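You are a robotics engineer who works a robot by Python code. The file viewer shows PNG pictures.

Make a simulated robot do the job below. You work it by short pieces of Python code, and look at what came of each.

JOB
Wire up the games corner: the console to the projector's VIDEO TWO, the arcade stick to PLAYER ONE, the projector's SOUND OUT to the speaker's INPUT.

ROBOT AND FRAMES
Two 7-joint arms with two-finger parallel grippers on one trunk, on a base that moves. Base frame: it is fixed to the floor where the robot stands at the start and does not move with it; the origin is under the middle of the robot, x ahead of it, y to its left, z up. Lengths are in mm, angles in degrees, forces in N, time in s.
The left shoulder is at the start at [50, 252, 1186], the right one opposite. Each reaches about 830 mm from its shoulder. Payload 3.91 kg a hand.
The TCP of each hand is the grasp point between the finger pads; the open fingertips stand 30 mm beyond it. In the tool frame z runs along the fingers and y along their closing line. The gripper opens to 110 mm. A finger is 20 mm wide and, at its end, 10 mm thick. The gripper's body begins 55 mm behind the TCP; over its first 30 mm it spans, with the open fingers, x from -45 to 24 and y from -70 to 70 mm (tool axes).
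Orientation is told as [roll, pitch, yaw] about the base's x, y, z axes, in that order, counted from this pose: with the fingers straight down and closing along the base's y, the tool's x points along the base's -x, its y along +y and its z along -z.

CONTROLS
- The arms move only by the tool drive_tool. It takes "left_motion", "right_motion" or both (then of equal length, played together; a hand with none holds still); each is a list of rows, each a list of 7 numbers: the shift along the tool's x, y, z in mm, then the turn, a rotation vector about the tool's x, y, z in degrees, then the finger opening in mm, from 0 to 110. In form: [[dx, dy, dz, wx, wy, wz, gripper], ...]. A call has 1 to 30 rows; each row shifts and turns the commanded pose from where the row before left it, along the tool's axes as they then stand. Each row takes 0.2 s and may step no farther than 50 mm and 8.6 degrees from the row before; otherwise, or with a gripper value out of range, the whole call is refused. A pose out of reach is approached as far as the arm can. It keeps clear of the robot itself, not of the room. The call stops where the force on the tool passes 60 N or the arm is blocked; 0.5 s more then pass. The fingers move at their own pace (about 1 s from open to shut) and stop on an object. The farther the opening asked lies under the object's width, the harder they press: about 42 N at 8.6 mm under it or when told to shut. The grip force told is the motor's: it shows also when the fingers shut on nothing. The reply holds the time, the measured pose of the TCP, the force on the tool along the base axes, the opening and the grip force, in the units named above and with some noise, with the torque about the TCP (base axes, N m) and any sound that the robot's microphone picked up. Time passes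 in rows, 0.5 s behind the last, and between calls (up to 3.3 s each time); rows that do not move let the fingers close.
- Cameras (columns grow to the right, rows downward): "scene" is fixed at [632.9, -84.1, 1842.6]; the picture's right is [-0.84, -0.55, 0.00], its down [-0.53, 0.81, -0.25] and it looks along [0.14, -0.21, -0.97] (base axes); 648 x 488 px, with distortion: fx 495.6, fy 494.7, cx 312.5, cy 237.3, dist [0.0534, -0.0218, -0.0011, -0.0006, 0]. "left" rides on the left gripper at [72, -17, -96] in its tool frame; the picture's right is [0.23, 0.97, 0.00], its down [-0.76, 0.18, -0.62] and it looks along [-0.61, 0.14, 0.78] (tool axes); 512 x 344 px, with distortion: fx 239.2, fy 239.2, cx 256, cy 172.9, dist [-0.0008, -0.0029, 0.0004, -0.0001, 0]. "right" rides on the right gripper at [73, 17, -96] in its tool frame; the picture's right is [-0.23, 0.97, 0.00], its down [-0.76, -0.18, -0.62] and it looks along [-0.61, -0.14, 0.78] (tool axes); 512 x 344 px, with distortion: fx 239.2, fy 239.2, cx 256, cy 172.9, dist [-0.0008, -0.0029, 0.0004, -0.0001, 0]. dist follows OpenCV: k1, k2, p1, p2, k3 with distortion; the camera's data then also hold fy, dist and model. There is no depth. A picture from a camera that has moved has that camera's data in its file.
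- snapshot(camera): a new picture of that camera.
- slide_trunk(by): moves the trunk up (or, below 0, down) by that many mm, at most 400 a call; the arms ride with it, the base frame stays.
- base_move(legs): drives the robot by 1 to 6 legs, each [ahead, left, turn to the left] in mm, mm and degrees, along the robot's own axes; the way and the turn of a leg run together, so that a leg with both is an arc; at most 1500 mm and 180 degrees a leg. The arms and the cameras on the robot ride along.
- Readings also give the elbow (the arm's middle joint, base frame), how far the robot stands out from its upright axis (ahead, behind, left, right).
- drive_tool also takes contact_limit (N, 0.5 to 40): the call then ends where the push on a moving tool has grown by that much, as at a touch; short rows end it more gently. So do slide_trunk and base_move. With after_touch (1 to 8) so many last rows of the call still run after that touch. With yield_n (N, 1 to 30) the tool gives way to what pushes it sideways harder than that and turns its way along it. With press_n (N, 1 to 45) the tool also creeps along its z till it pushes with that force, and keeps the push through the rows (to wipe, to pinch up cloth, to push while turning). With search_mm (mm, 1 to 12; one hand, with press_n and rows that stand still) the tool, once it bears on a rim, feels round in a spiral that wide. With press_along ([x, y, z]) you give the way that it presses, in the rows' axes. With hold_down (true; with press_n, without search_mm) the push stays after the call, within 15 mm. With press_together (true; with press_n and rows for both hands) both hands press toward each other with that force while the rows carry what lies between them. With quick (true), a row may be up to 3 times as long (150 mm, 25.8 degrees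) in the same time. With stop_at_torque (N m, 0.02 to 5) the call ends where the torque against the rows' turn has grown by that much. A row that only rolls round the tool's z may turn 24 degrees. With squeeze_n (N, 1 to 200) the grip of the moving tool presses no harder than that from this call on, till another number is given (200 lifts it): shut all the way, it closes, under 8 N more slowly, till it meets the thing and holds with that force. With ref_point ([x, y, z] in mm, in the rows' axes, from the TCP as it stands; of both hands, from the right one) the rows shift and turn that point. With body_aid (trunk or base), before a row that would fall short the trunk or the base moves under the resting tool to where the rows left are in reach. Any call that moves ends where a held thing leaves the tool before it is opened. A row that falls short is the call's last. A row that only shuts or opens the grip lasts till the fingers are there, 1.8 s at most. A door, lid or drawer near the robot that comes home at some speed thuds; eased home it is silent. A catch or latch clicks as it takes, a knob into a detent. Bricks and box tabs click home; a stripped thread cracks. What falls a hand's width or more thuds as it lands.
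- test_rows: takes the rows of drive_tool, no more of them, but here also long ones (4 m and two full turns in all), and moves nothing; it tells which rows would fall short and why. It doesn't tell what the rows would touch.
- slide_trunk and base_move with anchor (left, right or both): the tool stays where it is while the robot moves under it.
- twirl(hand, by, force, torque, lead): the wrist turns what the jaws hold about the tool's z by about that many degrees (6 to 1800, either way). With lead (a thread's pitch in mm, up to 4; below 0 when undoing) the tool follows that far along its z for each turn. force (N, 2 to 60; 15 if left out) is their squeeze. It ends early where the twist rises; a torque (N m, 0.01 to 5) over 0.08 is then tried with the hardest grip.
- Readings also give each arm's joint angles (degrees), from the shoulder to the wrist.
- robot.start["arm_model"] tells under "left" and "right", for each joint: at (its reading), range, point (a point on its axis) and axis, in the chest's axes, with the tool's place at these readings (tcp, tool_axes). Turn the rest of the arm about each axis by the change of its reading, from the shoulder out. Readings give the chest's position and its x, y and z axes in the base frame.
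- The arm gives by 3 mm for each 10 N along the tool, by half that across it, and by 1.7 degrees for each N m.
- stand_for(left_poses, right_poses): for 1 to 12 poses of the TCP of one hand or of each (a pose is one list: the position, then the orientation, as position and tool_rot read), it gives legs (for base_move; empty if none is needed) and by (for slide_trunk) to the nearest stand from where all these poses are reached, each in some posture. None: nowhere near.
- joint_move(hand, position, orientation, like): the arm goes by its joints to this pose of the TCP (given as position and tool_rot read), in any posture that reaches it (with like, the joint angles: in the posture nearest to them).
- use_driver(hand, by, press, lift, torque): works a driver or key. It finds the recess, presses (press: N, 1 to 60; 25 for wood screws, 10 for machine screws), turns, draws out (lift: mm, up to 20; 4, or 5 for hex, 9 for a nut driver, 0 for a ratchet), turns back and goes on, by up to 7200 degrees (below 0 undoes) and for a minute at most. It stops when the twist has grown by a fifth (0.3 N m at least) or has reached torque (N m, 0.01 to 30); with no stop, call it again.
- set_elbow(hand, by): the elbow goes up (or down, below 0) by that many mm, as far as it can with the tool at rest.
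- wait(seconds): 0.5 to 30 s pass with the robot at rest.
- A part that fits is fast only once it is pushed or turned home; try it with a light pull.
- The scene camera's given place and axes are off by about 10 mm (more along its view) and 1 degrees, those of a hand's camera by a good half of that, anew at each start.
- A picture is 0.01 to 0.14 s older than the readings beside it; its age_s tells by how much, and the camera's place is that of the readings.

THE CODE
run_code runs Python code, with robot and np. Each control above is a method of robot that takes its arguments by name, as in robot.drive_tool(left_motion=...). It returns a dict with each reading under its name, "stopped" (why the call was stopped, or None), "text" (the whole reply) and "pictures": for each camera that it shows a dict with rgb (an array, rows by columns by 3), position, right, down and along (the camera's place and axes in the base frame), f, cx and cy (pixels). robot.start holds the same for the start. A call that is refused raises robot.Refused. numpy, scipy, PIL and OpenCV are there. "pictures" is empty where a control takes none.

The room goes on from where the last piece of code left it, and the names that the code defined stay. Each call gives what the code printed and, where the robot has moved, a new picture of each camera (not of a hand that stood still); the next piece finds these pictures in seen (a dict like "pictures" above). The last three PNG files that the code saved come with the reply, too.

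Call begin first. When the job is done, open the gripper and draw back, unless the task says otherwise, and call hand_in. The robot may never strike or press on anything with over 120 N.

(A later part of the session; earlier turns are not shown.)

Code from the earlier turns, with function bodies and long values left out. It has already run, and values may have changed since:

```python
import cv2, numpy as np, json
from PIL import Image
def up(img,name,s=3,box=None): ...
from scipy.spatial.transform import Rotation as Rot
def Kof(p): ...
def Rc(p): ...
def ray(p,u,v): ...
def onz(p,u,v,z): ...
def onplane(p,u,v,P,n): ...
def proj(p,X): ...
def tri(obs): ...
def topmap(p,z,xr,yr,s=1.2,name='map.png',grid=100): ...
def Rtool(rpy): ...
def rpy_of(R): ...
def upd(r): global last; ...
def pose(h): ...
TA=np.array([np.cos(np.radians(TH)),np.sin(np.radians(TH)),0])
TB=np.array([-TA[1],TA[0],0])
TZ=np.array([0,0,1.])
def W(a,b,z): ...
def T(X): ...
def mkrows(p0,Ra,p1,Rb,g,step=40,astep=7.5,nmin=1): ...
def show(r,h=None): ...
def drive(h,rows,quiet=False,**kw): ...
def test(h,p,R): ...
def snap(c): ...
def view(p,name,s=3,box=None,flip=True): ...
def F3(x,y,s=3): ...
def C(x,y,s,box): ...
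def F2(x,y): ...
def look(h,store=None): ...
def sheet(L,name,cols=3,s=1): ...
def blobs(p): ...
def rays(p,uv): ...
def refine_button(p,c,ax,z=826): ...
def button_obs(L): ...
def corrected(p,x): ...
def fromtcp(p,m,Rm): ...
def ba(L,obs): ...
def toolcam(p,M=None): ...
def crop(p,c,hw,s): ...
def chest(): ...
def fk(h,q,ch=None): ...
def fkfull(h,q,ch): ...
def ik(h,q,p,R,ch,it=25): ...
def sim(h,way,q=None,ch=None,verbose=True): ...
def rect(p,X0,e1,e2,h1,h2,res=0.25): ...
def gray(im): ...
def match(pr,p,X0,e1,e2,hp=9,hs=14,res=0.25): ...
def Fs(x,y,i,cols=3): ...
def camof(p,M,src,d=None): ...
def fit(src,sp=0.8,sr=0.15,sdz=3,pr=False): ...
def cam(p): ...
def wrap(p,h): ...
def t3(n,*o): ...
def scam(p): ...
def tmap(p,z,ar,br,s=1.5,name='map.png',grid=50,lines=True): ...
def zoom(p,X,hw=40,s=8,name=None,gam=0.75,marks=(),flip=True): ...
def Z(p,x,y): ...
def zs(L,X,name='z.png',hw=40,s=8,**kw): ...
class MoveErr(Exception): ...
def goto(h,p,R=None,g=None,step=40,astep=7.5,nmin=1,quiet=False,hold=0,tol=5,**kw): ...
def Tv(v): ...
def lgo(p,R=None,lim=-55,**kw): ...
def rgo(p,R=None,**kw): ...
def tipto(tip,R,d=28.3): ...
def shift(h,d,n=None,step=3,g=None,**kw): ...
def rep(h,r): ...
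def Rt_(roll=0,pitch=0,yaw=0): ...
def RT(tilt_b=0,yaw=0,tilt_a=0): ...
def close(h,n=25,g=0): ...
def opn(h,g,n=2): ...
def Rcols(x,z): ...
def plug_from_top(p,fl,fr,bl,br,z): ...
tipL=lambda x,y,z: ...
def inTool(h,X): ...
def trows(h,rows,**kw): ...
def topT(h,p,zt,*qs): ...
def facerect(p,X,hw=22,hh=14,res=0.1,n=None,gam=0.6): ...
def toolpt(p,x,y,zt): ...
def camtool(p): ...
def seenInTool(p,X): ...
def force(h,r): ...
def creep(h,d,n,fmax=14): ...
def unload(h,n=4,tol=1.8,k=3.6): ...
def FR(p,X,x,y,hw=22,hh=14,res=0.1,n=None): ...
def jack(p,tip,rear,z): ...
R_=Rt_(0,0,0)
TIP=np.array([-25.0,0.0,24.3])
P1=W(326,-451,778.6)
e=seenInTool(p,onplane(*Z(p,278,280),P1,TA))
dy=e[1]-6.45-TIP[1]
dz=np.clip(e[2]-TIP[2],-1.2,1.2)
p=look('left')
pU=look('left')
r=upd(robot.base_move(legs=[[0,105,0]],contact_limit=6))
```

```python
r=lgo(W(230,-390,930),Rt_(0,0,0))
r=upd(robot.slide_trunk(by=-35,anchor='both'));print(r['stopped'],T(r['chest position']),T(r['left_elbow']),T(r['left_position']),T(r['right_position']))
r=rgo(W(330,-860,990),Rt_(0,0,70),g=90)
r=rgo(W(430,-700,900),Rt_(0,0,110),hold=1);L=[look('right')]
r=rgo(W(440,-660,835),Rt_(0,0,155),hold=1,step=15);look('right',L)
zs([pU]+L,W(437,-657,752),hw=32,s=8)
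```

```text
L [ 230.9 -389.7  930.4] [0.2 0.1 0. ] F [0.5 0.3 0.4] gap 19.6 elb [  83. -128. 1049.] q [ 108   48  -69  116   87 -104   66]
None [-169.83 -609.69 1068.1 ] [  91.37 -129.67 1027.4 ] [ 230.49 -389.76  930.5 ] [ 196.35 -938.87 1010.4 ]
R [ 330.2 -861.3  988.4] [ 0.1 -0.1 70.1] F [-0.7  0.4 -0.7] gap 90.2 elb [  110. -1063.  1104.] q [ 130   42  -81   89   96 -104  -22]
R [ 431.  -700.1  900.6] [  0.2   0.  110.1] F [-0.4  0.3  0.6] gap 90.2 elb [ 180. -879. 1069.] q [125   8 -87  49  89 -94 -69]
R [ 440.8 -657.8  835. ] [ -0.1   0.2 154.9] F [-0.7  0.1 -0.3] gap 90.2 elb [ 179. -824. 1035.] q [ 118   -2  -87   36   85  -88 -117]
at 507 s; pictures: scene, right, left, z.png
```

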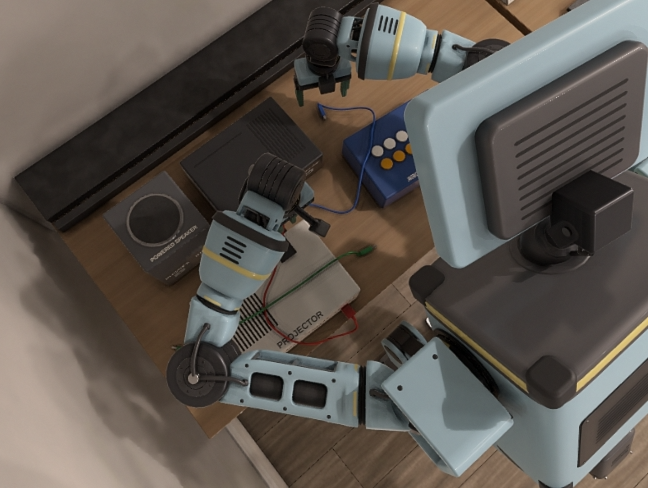

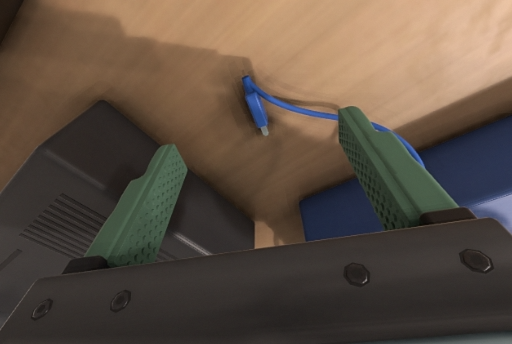

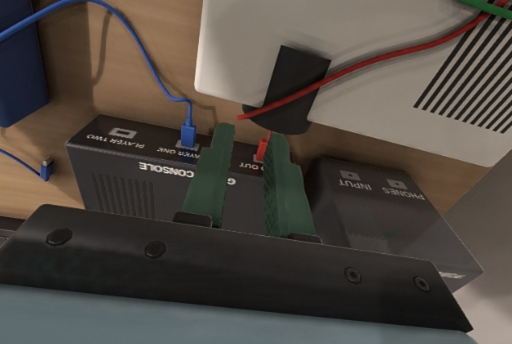

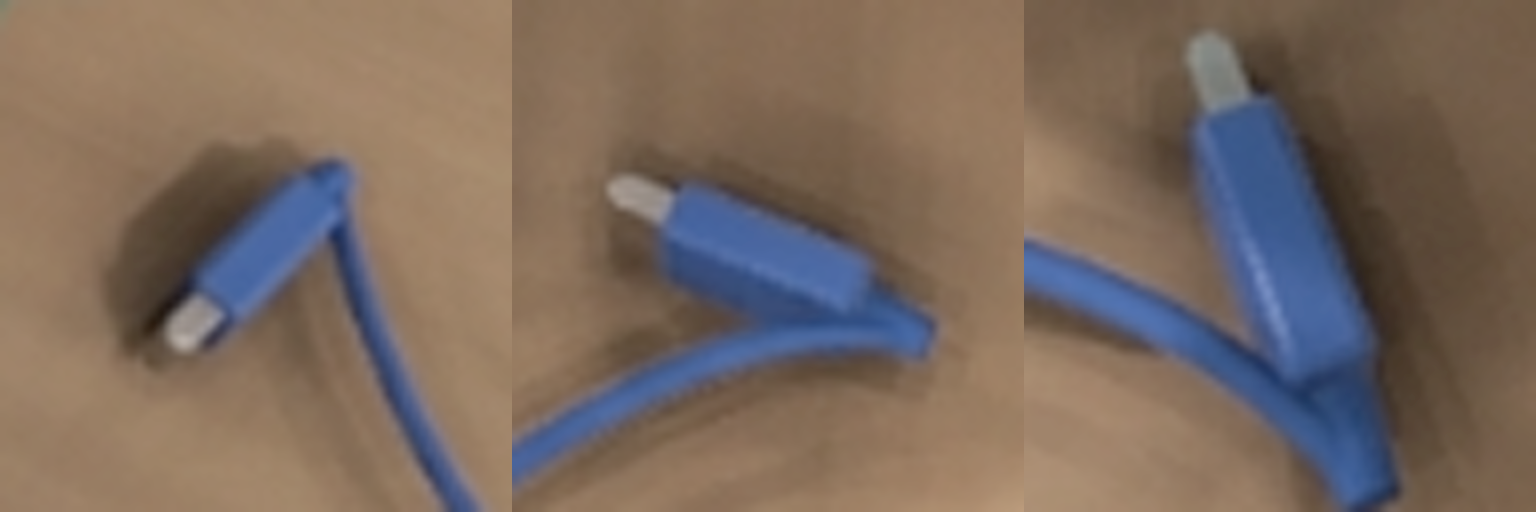

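```python
t3('tip',Z(pU,178,338),Z(L[0],610,185),Z(L[1],1203,32))
t3('fr',Z(pU,193,283),Z(L[0],686,184),Z(L[1],1274,97))
t3('bl',Z(L[0],847,308),Z(L[1],1295,365))
t3('relief',Z(pU,337,168),Z(L[0],925,340),Z(L[1],1373,497))
f,d,yaw=plug_from_top(L[1],(1205,118),(1274,97),(1295,368),(1370,342),757.2)
plug_from_top(L[0],(663,228),(686,184),(847,308),(873,263),757.2)
t3('cable',Z(L[0],640,395),Z(L[1],1070,268))
```

```text
tip [ 415.8 -650.9  755.8] [0.6, 0.9, 1.5]
fr [ 425.7 -649.8  755.7] [1.1, 0.6, 1.6]
bl [ 448.2 -663.6  754.1] [1.1, 1.1]
relief [ 459.7 -664.7  749.5] [0.4, 1.0, 1.2]
front [ 425.3 -651.9  757.2] back [ 449.7 -660.2  757.2] len 25.8 w 7.0 7.1 yaw 161.4
front [ 424.9 -654.5  757.2] back [ 450.1 -662.8  757.2] len 26.6 w 7.1 7.2 yaw 161.9
cable [ 421.7 -671.9  737.8] [1.5, 1.5]
at 507 s; pictures: none, as the robot has not moved
```

```python
Rg=Rt_(0,0,161.5);c=f-d*14.5-0.6*TB
r=rgo(tipto([c[0],c[1],775],Rg),Rg,g=18,step=12,hold=4,contact_limit=5)
p=look('right');zoom(p,c,40,8,'a.png')
r=rgo(tipto([c[0],c[1],750],Rg),Rg,step=4,contact_limit=3)
r=close('right',25)
r=shift('right',(0,0,50),step=10)
tipR=lambda x,y,z: pose('right')[0]+pose('right')[1]@np.array([x,y,z])
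p=look('right');zoom(p,tipR(-5,0,25),50,7,'b.png');
```

```text
R [ 437.9 -657.2  801.6] [ -0.1   0.1 161.5] F [-0.1  0.5 -0.2] gap 20.5 elb [ 175. -822. 1017.] q [ 116   -2  -87   36   83  -86 -124]
R [ 440.  -659.8  778.9] [ -0.1   0.1 161.5] F [0.  0.  0.1] gap 18.4 elb [ 175. -814. 1005.] q [ 113   -4  -87   32   82  -84 -126]
R [ 439.8 -659.   778.7] [  0.2  -0.1 161.5] F [-0.2  0.   0.2] M [-0.01 -0.01  0.  ] gap 8.1 28.0
R [ 439.6 -659.   830.1] [  0.2  -0.1 161.5] F [0.1 0.  0.2] M [-0.02  0.    0.01] gap 8.1 28.4
at 513 s; pictures: scene, right, a.png, b.png
```

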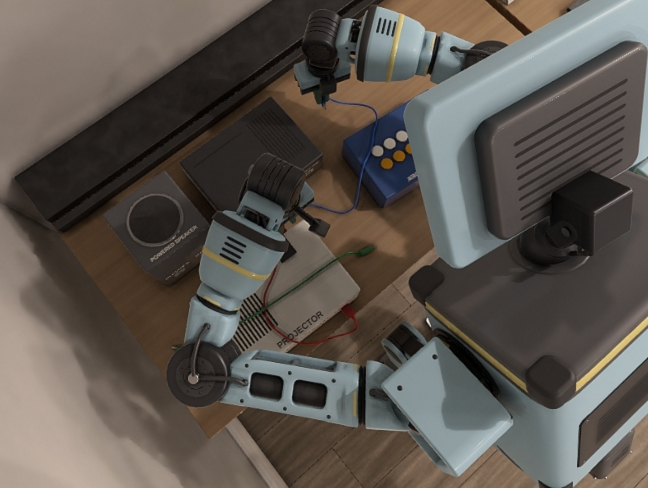

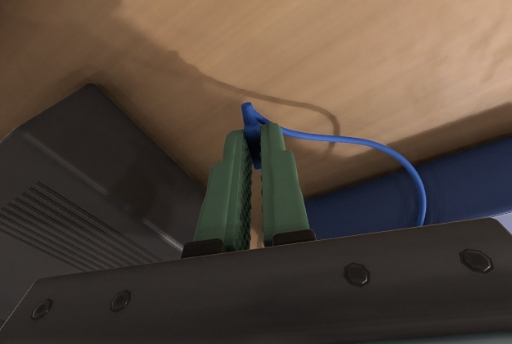

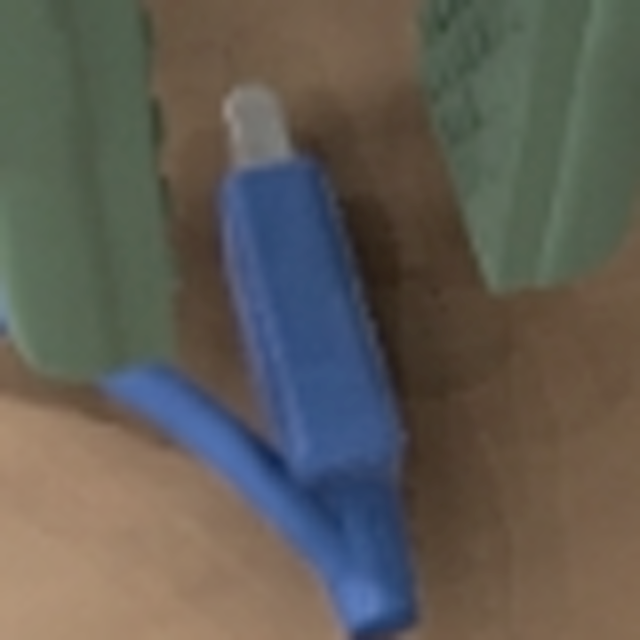

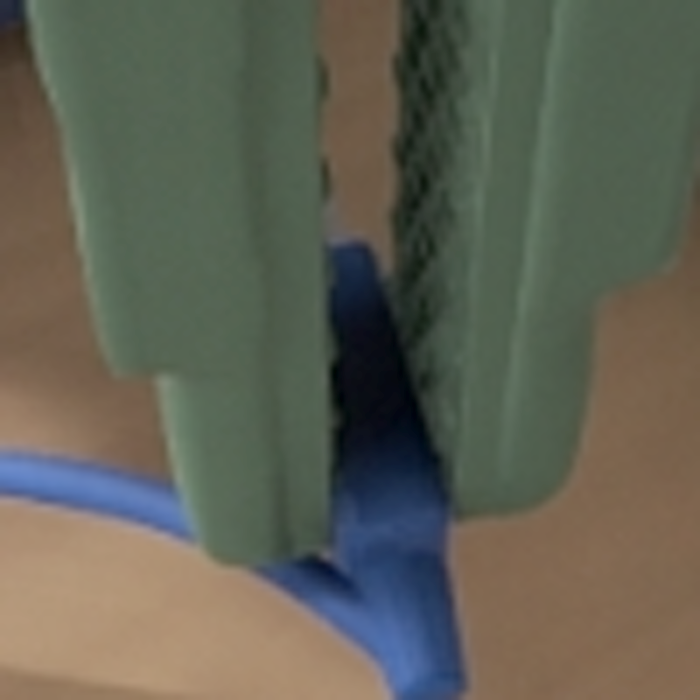

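```python
r=rgo(W(415,-655,910),Rt_(0,0,130),step=15)
r=rgo(W(290,-650,960),Rt_(0,0,90),step=15)
r=upd(robot.slide_trunk(by=125,anchor='both'));print(r['stopped'],T(r['chest position']),T(r['left_elbow']),T(r['left_position']),T(r['right_position']))
r=upd(robot.base_move(legs=[[-97,0,0]],contact_limit=4));print(T(list(r['robot x, y, heading'][:2])+[0]),T(r['left_elbow']),T(r['left_position']),T(r['right_position']),r['stopped'])
RR=Rt_(0,0,90)
r=rgo(W(150,-690,970),RR,step=15,contact_limit=3)
p=look('right');view(p,'a.png',2)
LH1=Rcols(-TA,-TB);LU=Rcols(TZ,-TB)
sim('left',[(W(130,-450,990),RT(0,0,-45)),(W(140,-540,980),LH1),(W(150,-603,942),LU),(W(150,-643,942),LU),(W(150,-643,942),LH1)])
```

```text
R [ 415.  -654.4  909.6] [  0.1   0.3 129.8] F [ 0.1  0.4 -0.1] gap 8.1 elb [ 182. -855. 1073.] q [125   4 -86  50  89 -95 -84]
R [ 290.6 -650.2  957.7] [ 0.  -0.3 90. ] F [-0.4  0.2 -0.4] gap 8.1 elb [ 173. -931. 1090.] q [ 129   17  -82   89   96 -100  -17]
None [-198.52 -609.62 1188.2 ] [  59.18 -131.83 1110.6 ] [ 230.22 -390.57  929.7 ] [ 290.65 -650.6   956.9 ]
[-328.02 -609.39    0.  ] [ -38.78 -133.09 1110.5 ] [ 133.92 -388.71  929.9 ] [ 193.3 -650.1  958.8] None
R [ 151.  -690.7  969.7] [-0.1 -0.3 90. ] F [ 0.3  1.3 -0.5] gap 8.1 elb [  36. -978. 1170.] q [110  26 -91 100  88 -88 -16]
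sim [ 130. -450.  990.] q [ 81.  55. -61. 111. 105. -64.  45.] elbow [ -88. -100. 1087.] max b -100 min z 1087 err 0.0
sim [ 140. -540.  980.] q [ 56.  39. -46.  99. 135. -50.   8.] elbow [-108. -167.  966.] max b -103 min z 966 err 0.0
sim [ 150. -603.  942.] q [ 69.  35. -69.  91. 153. -39.  81.] elbow [ -60. -192.  990.] max b -168 min z 968 err 0.0
sim [ 150. -643.  942.] q [ 70.  30. -71.  89. 151. -36.  82.] elbow [ -46. -218.  985.] max b -218 min z 985 err 0.0
sim [ 150. -643.  942.] q [ 58.  24. -53.  89. 127. -44.   7.] elbow [ -77. -244.  939.] max b -220 min z 939 err 0.0
at 525 s; pictures: scene, right, left, a.png
```

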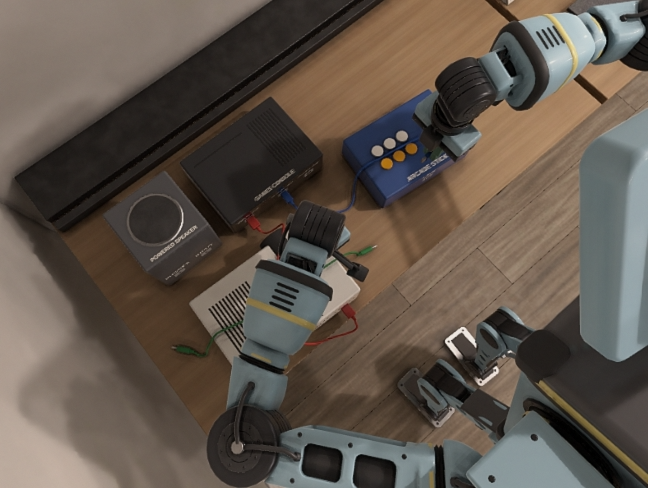

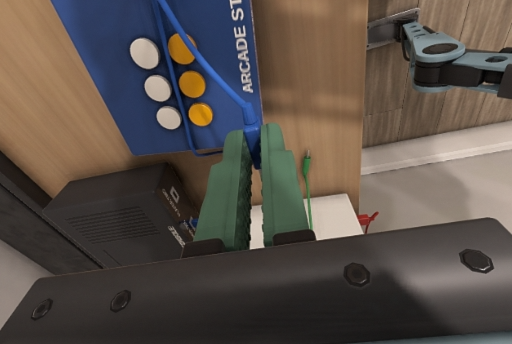

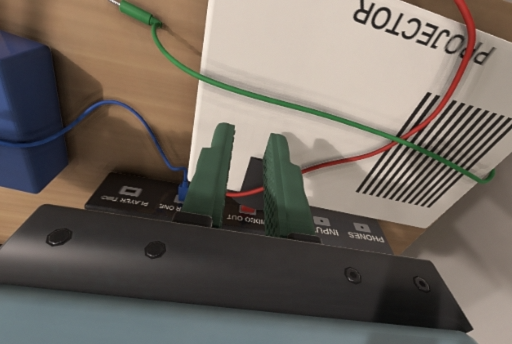

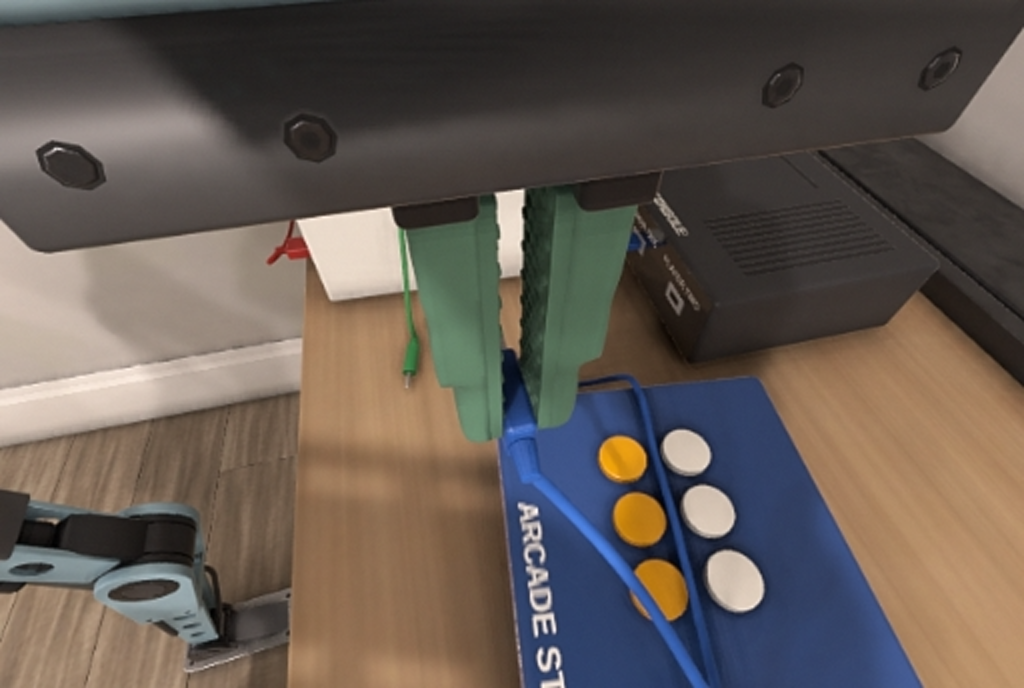

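```python
r=lgo(W(130,-450,990),RT(0,0,-45),g=20)
r=lgo(W(140,-540,980),LH1)
r=lgo(W(150,-590,950),LU)
r=lgo(W(151,-605,941),LU,step=10,hold=1,contact_limit=4)
pr=look('right');pl=look('left')
X=tipR(-18,0,29)
Image.fromarray(np.hstack([zoom(pl,X,36,10,marks=[tipR(-24,0,29)]),zoom(pr,X,36,10,marks=[tipR(-14,-4,22)])])).save('a.png')
```

```text
L [ 130.9 -450.1  988. ] [-45.1  -0.1  -0.1] F [ 0.5  0.1 -0.3] gap 19.6 elb [ -91. -100. 1086.] q [ 81  55 -61 111 105 -64  45]
L [ 141.1 -540.1  981.1] [-89.9  -0.1  -0.2] F [0.1 0.4 0.9] gap 19.6 elb [-108. -167.  964.] q [ 55  38 -45  98 134 -50   9]
L [ 148.7 -589.6  948.9] [ 82.2  89.5 172.6] F [0.9 1.1 0.4] gap 19.6 elb [ -77. -191.  970.] q [ 62  35 -59  93 142 -42  90]
L [ 152.  -605.2  941.9] [-71.1  89.7  18.8] F [-0.4  0.2 -0.2] gap 19.6 elb [ -71. -205.  966.] q [ 63  32 -60  90 140 -43  89]
at 533 s; pictures: scene, left, a.png
```

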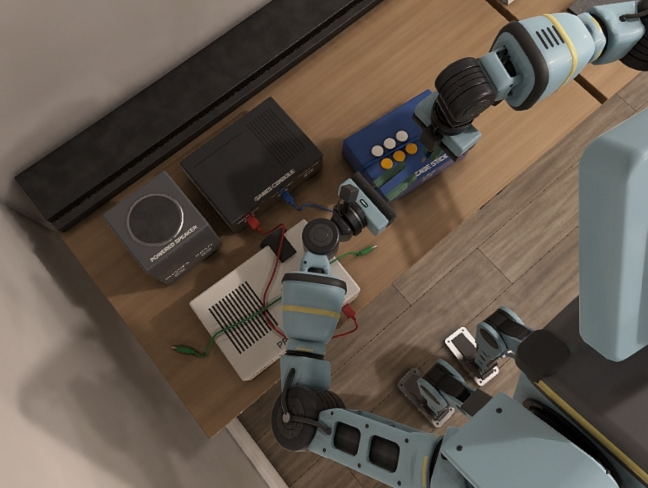

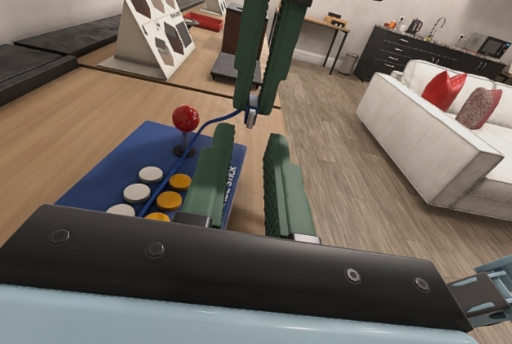

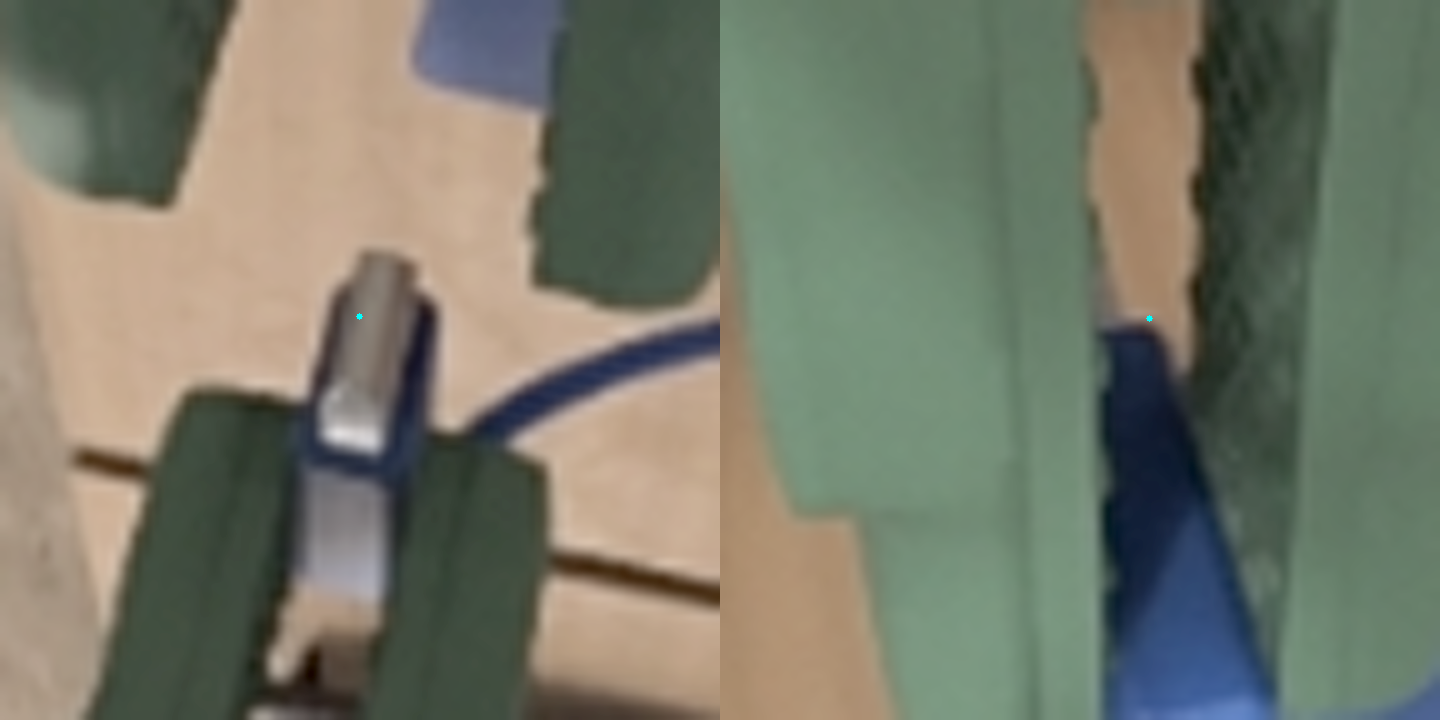

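```python
Xa=t3('corner +a top',Z(pl,404,482),Z(pr,1158,326))
Xd=onplane(*Z(pl,299,466),Xa,TB);Xc=onplane(*Z(pl,388,292),Xa,TB)
for X in (Xa,Xd,Xc): print(seenInTool(pr,X),seenInTool(pl,X))
c=(seenInTool(pl,(Xa+Xd)/2)+seenInTool(pl,Xc))/2;print(c)
adv=c[2]-31
r=trows('left',[[c[0]/2,c[1]/2,(adv-18)/2,0,0,0,14]]*2)
r=trows('left',[[0,0,2,0,0,0,14]]*9,contact_limit=3)
pr=look('right');pl=look('left')
X=pose('left')[0]+pose('left')[1][:,2]*30
zs([pl,pr],X,hw=40,s=9)
```

```text
corner +a top [ 155.6 -676.7  947.5] [0.3, 0.3]
[-14.1   -4.24  22.07] [ 5.46 -3.56 70.64]
[-14.11   3.23  21.5 ] [ 6.05  3.9  70.65]
[-14.01  -0.26  36.81] [-9.27  0.46 70.69]
[-1.76  0.31 70.67]
L [ 150.6 -625.2  941. ] [-72.   89.6  18. ] F [-0.6  0.6 -0.2] M [ 0.04 -0.03  0.  ] gap 14.2 0.1
L [ 151.1 -643.7  940.2] [-67.5  89.7  22.3] F [0.5 0.4 0.5] M [0.01 0.02 0.01] gap 14.2 0.0
at 536 s; pictures: scene, left, z.png
```

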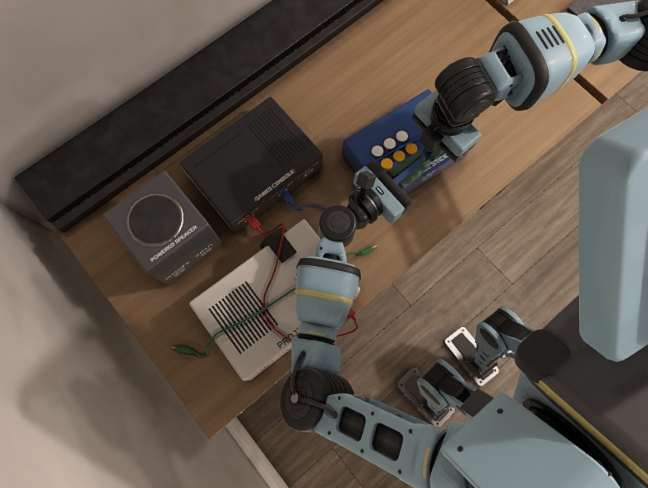

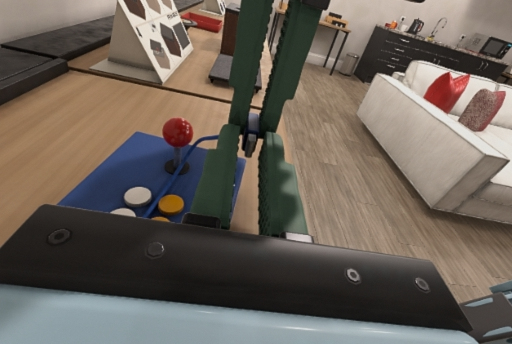

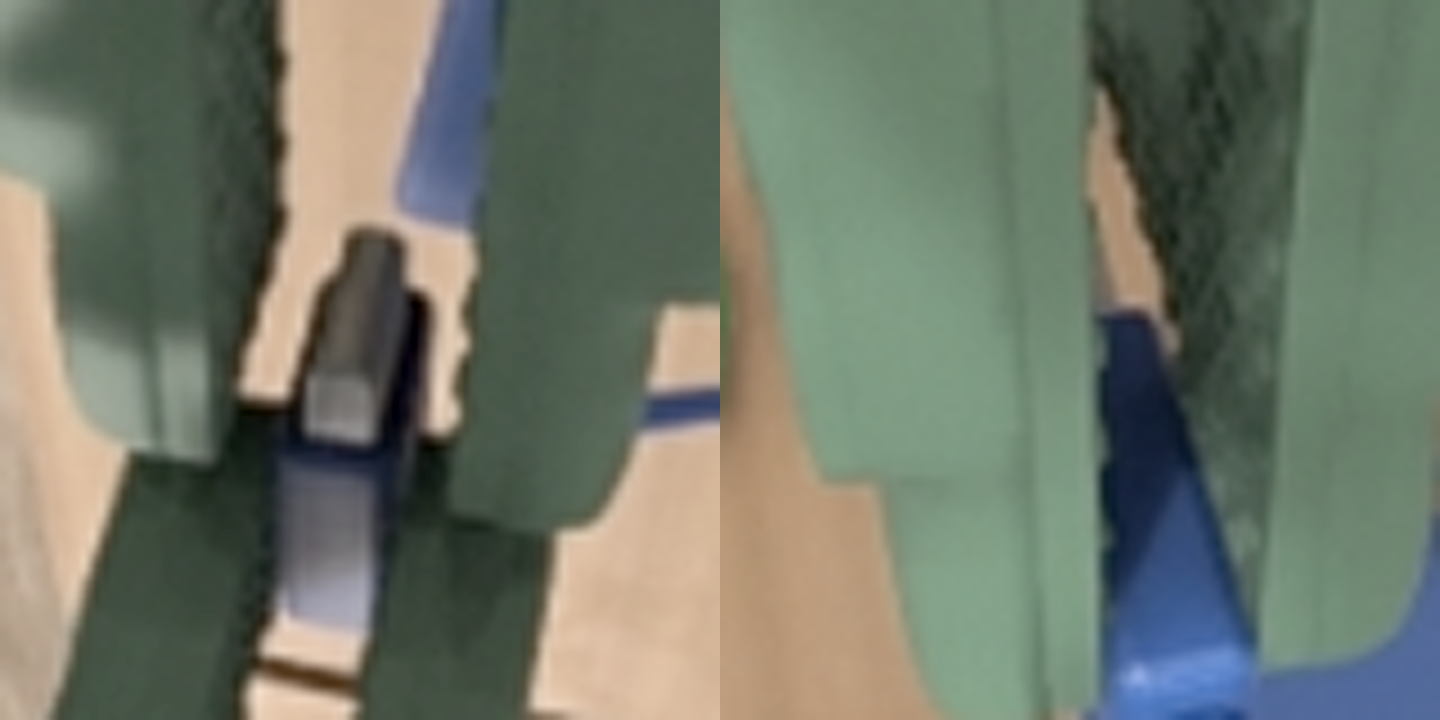

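```python
r=close('left',30);rep('right',r)
r=opn('right',32,3)
r=trows('left',[[0,0,0,0,0,7.5,0]]*12+[[0,0,0,0,0,0,0]])
pr=look('right');pl=look('left')
Pl,Rl=pose('left');sh=Pl+Rl[:,2]*31
print(inTool('right',sh),(pose('right')[1].T@Rl).round(2))
zs([pl,pr],sh+Rl[:,2]*10,hw=45,s=8)
```

```text
L [ 150.7 -643.8  940.3] [-66.2  89.8  23.6] F [-0.2  0.3  0. ] M [0.02 0.03 0.01] gap 3.2 26.1
R [ 150.9 -690.1  969.4] [ 0.  -0.3 90. ] F [ 0.3 -0.2 -0.1] M [ 0.02 -0.02  0.  ] gap 8.1 27.9
R [ 151.  -690.1  969.4] [ 0.  -0.3 90. ] F [ 0.2 -0.1  0. ] M [-0.02  0.02  0.01] gap 32.0 0.1
L [ 150.9 -643.4  940.6] [-89.9  -0.2  -0.1] F [ 0.7 -0.4  0.2] M [-0.    0.01 -0.01] gap 3.2 26.2
[-15.57   0.2   28.94] [[-0.  0.  1.]
 [ 1. -0.  0.]
 [ 0.  1. -0.]]
at 541 s; pictures: scene, right, left, z.png
```

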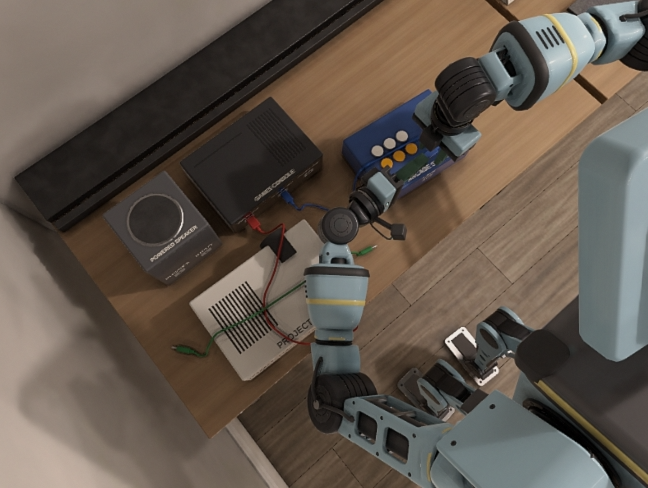

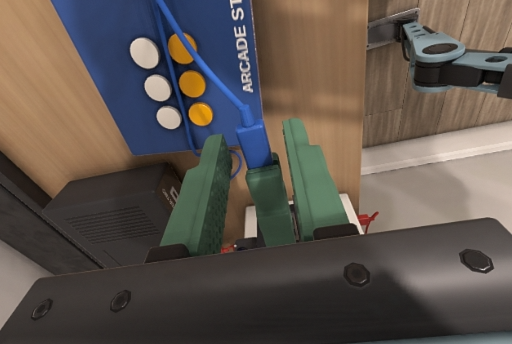

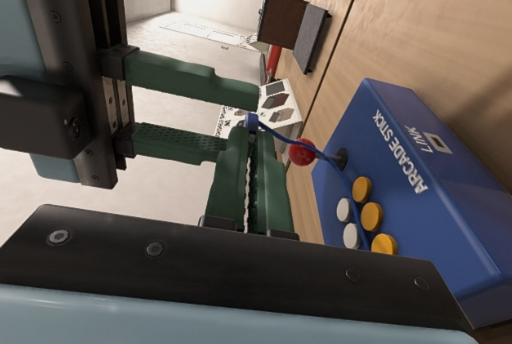

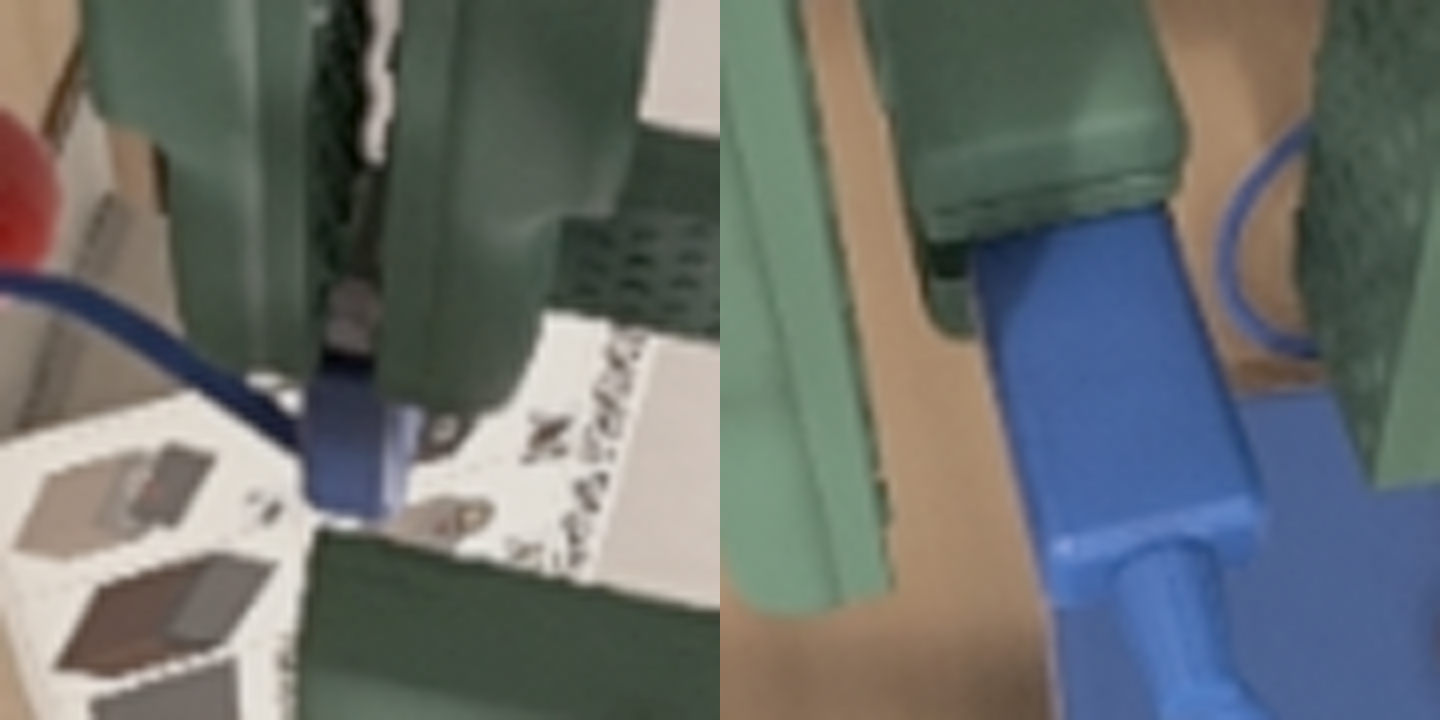

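```python
zt=inTool('right',sh)[2]-4.2
o=topT('right',pr,zt,(972,243),(1165,203),(1048,552),(1262,500))
yc=o[:,1].mean();xs=o[2:,0].mean()-26.5;print(yc,xs)
dz=zt+4.2-22.5
r=trows('right',[[(xs+16)/3,yc/3,dz/3,0,0,0,32]]*3+[[0,0,0,0,0,0,32]],contact_limit=3)
r=close('right',45);rep('left',r)
r=opn('left',16,2)
r=trows('left',[[0,0,-10,0,0,0,16]]*3+[[0,0,0,0,0,0,50]]*2)
pr=look('right');pl=look('left')
zs([pl,pr],tipR(-15,0,20),hw=40,s=9,gam=0.6)
```

```text
[[-14.2, 5.9, 24.7], [-14.6, -9.0, 24.7], [11.9, 5.7, 24.7], [11.3, -9.1, 24.7]]
-1.6227384192626275 -14.878871521840926
R [ 152.7 -692.2  962.9] [ 0.  -0.3 90. ] F [ 0.5 -0.2  0.1] M [ 0.01  0.01 -0.01] gap 32.0 0.0
R [ 152.4 -692.1  962.8] [ 0.  -0.3 90.1] F [-0.4  0.   0.2] M [-0.01 -0.    0.04] gap 14.7 42.5
L [ 151.1 -643.4  940.6] [-89.9  -0.1  -0.1] F [ 0.5 -0.  -0. ] M [ 0.01  0.01 -0.01] gap 3.2 26.1
L [ 151.  -643.5  940.6] [-89.9  -0.1  -0.1] F [0.1 0.2 0.3] M [-0.04  0.04  0.02] gap 16.3 0.1
L [ 150.8 -612.5  940.6] [-89.8  -0.3   0.2] F [ 0.  -0.1 -0.1] M [ 0.01 -0.03 -0.01] gap 50.5 0.0
at 546 s; pictures: scene, right, left, z.png
```

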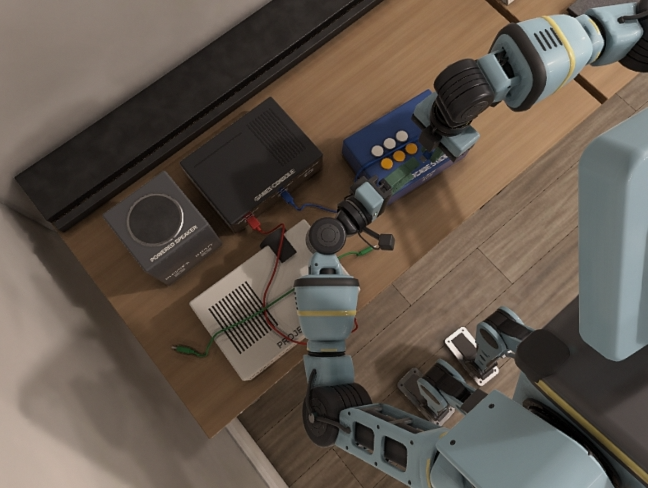

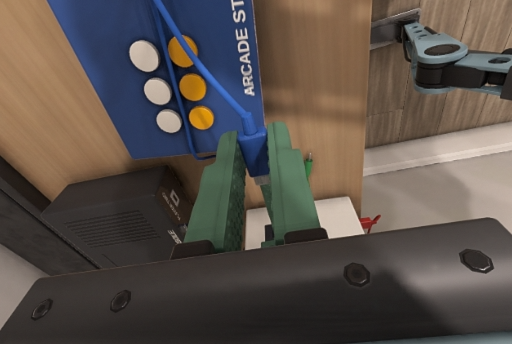

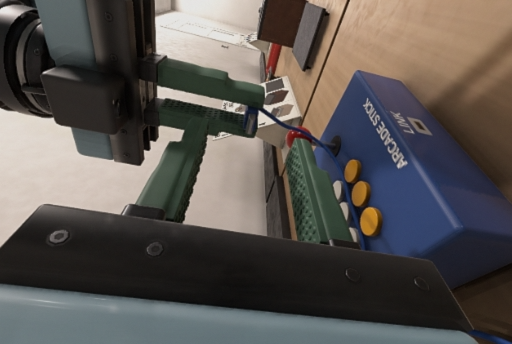

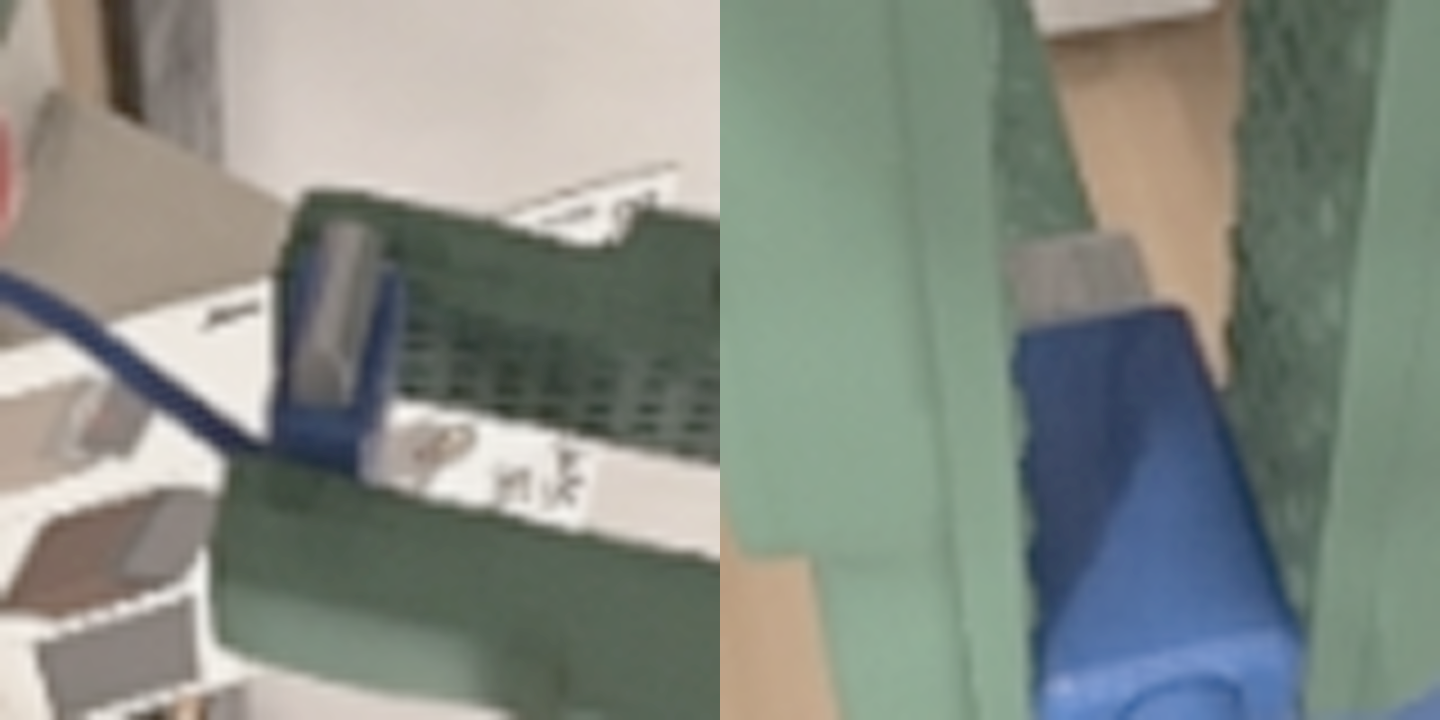

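```python
for n,u,v in [('shoulder +a top',(404,268),(1187,305)),('tip +a',(353,224),(1130,231)),('tip -a',(316,348),(1006,245))]:
    X=t3(n,Z(pl,*u),Z(pr,*v));print('   ',seenInTool(pr,X))
print(toolpt(pr,1133,235,22.5),toolpt(pr,1152,298,21))
r=lgo(W(130,-500,990),LH1,g=30)
r=lgo(W(130,-420,990),RT(0,0,-45))
r=upd(robot.base_move(legs=[[-50,-30,0]],contact_limit=3));print(T(list(r['robot x, y, heading'][:2])+[0]),T(r['left_elbow']),T(r['left_position']),T(r['right_position']),r['stopped'])
r=rgo(W(60,-750,960),Rt_(0,0,45),step=10,contact_limit=2.5)
r=rgo(W(10,-790,930),Rt_(0,0,-6.6),step=10,contact_limit=2.5)
p=look('right');view(p,'a.png',2)
```

```text
shoulder +a top [ 160.5 -675.7  944.8] [0.2, 0.2]
    [-16.25  -7.6   18.21]
tip +a [ 158.6 -665.7  941. ] [0.3, 0.3]
    [-26.18  -5.72  22.07]
tip -a [ 148.9 -665.9  940.9] [1.6, 1.6]
    [-26.03   3.96  22.16]
[-26.43  -6.22  22.5 ] [-19.4   -5.88  21.  ]
L [ 130.6 -500.7  989.5] [-89.9  -0.1  -0.1] F [-0.9 -0.1 -0.1] gap 30.3 elb [-135. -155.  951.] q [ 48  40 -34 102 130 -57  13]
L [ 130.2 -419.4  989. ] [-45.4   0.1  -0.1] F [-0.4 -0.2  0. ] gap 30.3 elb [-104.  -95. 1064.] q [ 72  56 -49 110 105 -71  42]
[-376.96 -635.64    0.  ] [-156.56 -127.05 1060.1 ] [  80.09 -450.46  988.7 ] [ 102.48 -722.19  962.6 ] None
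R [  60.8 -750.   960.2] [-0.2 -0.1 45.3] F [-1.2 -0.2  0.6] gap 14.8 elb [  -28. -1046.  1163.] q [108  32 -91 111  86 -88  33]
R [  10.1 -790.7  929.8] [ 0.2  0.1 -6.9] F [ 0.3  0.6 -0.8] gap 14.8 elb [  -61. -1092.  1136.] q [103  42 -91 124  80 -88  89]
at 556 s; pictures: scene, right, left, a.png
```

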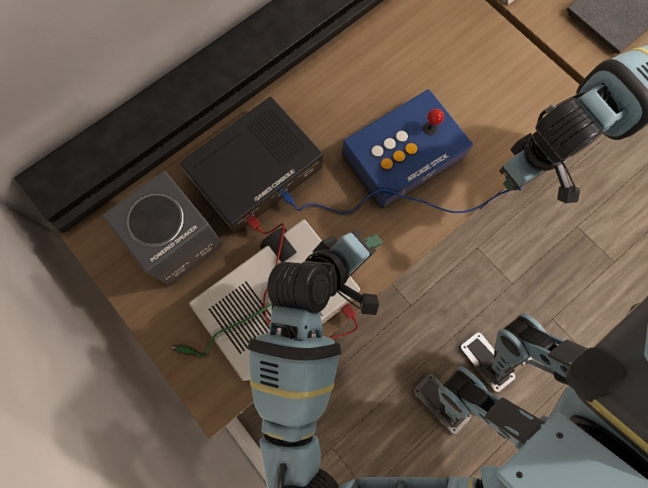

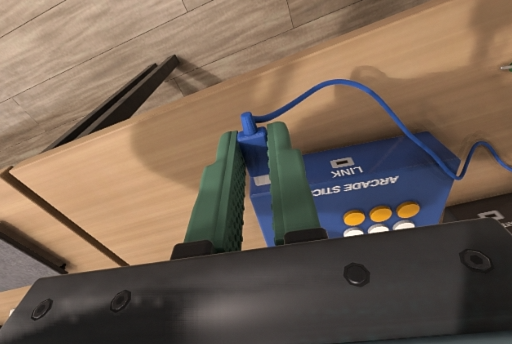

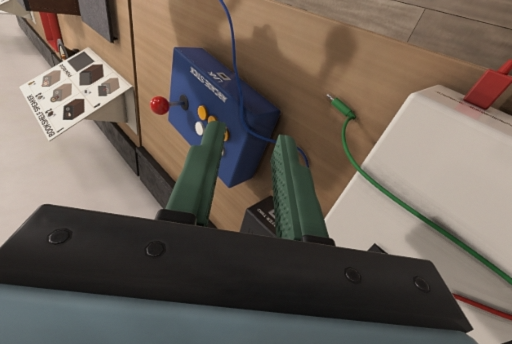

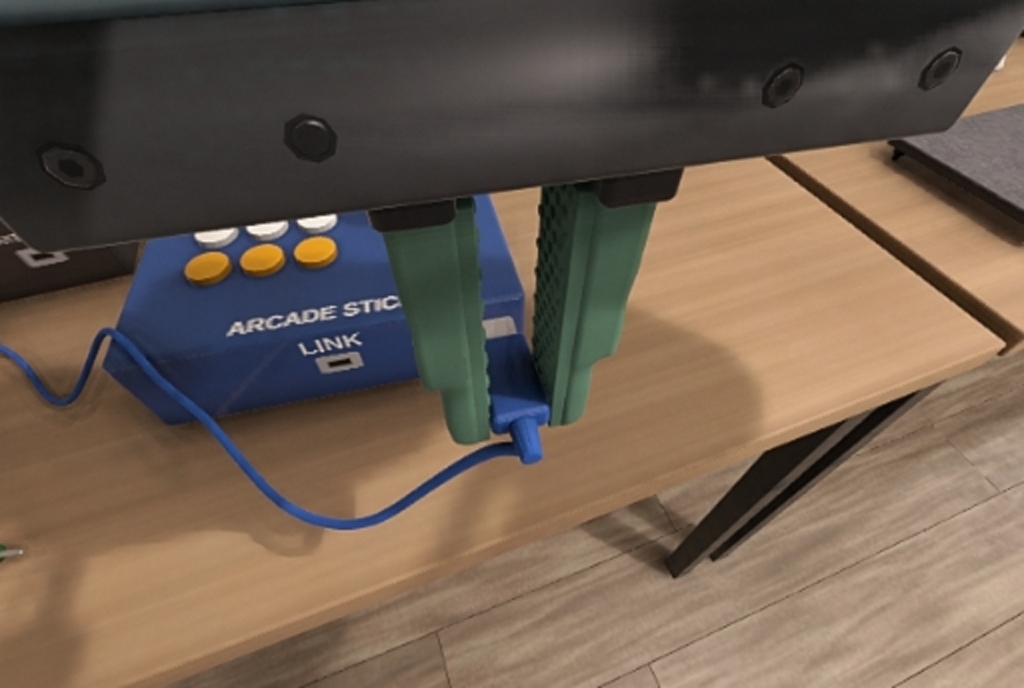

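```python
TIP=np.array([-26.2,-0.3,22.2]);R_=Rt_(0,0,-6.6)
L=[p]
r=rgo(W(-25,-800,870),R_,step=8,contact_limit=2.5)
r=rgo(W(70,-800,830),R_,step=12,hold=1,contact_limit=3);look('right',L)
r=rgo(W(100,-735,802),R_,step=12,hold=1,contact_limit=3);look('right',L)
NS=Rot.from_euler('z',-6.6,degrees=True).apply(TA)
X0=W(147,-735,777)
Image.fromarray(np.hstack([facerect(p,X0,n=NS,hw=24,hh=20) for p in L])).save('b.png')
view(L[1],'a.png',2)
```

```text
R [ -25.1 -798.8  869.9] [-0.3  0.2 -6.8] F [-0.4 -0.  -0.1] gap 14.8 elb [  -74. -1101.  1109.] q [ 96  43 -97 128  70 -83  93]
R [  69.9 -800.1  831.3] [ 0.2  0.1 -6.2] F [-0.   0.7  0.3] gap 14.6 elb [  -57. -1072.  1096.] q [ 95  38 -97 106  72 -77  77]
R [ 100.7 -735.3  802.3] [ 0.2  0.1 -6.8] F [ 1.2 -0.3 -0.6] gap 14.6 elb [  -27. -1002.  1076.] q [ 93  25 -97  91  72 -76  77]
at 568 s; pictures: scene, right, b.png, a.png
```

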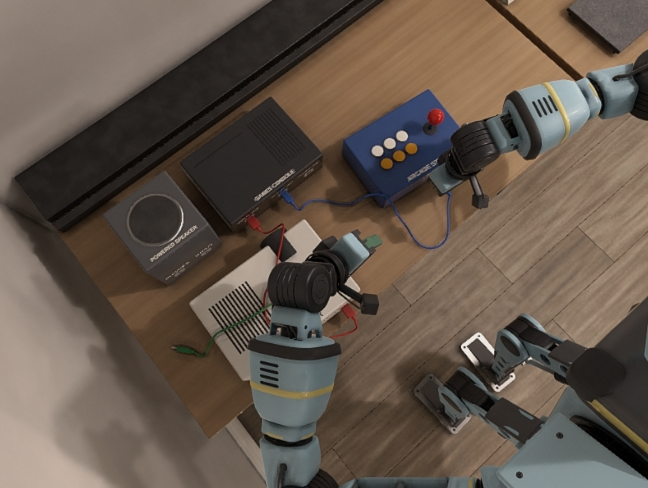

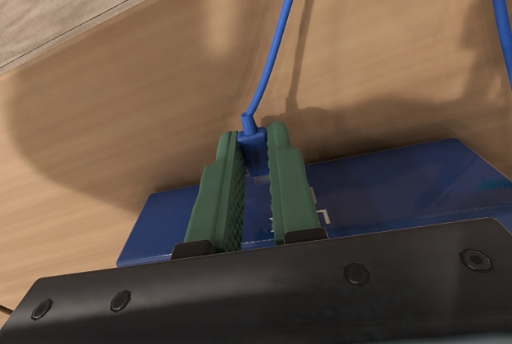

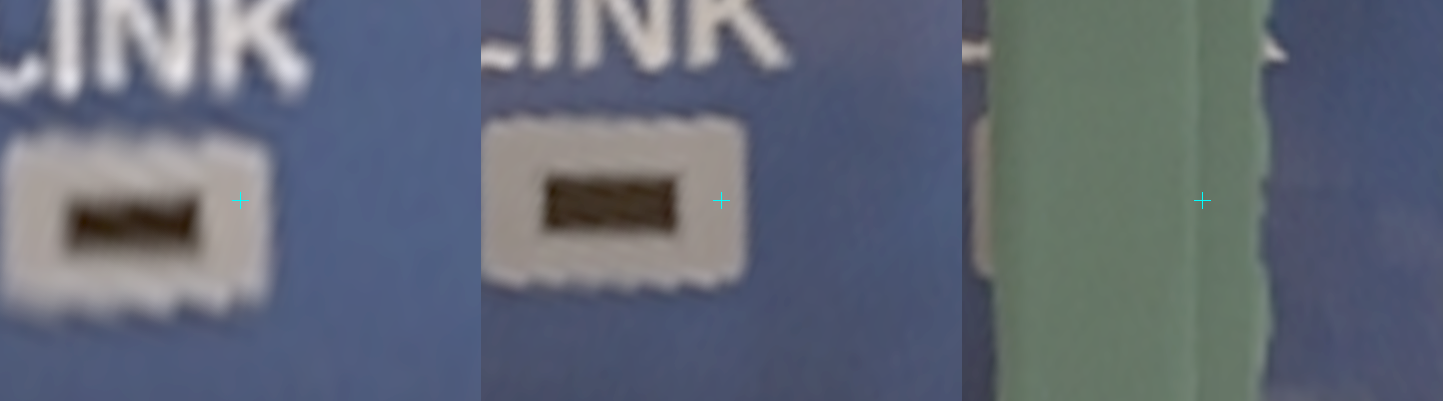

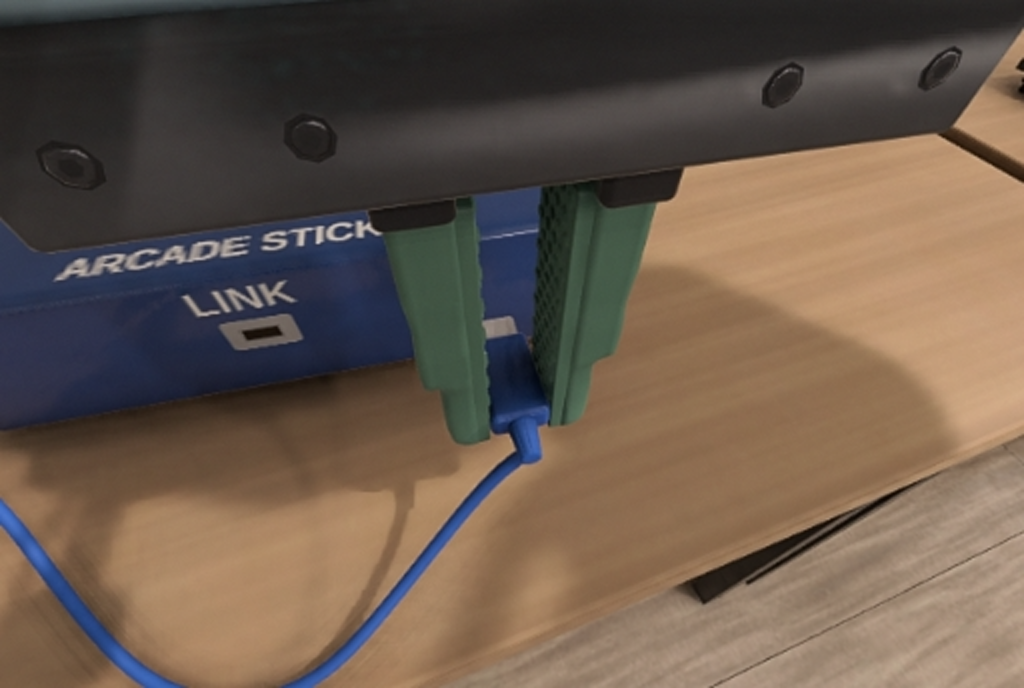

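```python
r=rgo(W(100,-665,810),R_,step=12,hold=1,contact_limit=3);look('right',L)
r=rgo(W(102,-719,800),R_,step=12,hold=1,contact_limit=3);look('right',L)
X1=X0+np.cross(TZ,NS)*11
Image.fromarray(np.hstack([facerect(p,X1,n=NS,hw=18,hh=14) for p in (L[0],L[1],L[3],L[4])])).save('b.png')
q=cam(L[2]);e1=onz(q,148,195,742);e2=onz(q,455,138,742);print(T(e1),T(e2),np.degrees(np.arctan2((e2-e1)@TA,(e2-e1)@TB)))
```

```text
R [  98.3 -664.9  809.2] [-0.2 -0.3 -6.8] F [ 0.3  0.8 -0.2] gap 14.6 elb [ -14. -943. 1072.] q [ 93  14 -96  85  72 -78  81]
R [ 101.8 -719.2  799.8] [ 0.2  0.1 -6.8] F [-1.   1.1 -1. ] gap 14.6 elb [ -24. -989. 1070.] q [ 92  22 -96  89  72 -76  77]
[ 137.57 -847.46  742.  ] [ 164.81 -606.26  742.  ] 6.442721377082586
at 574 s; pictures: scene, right, b.png
```

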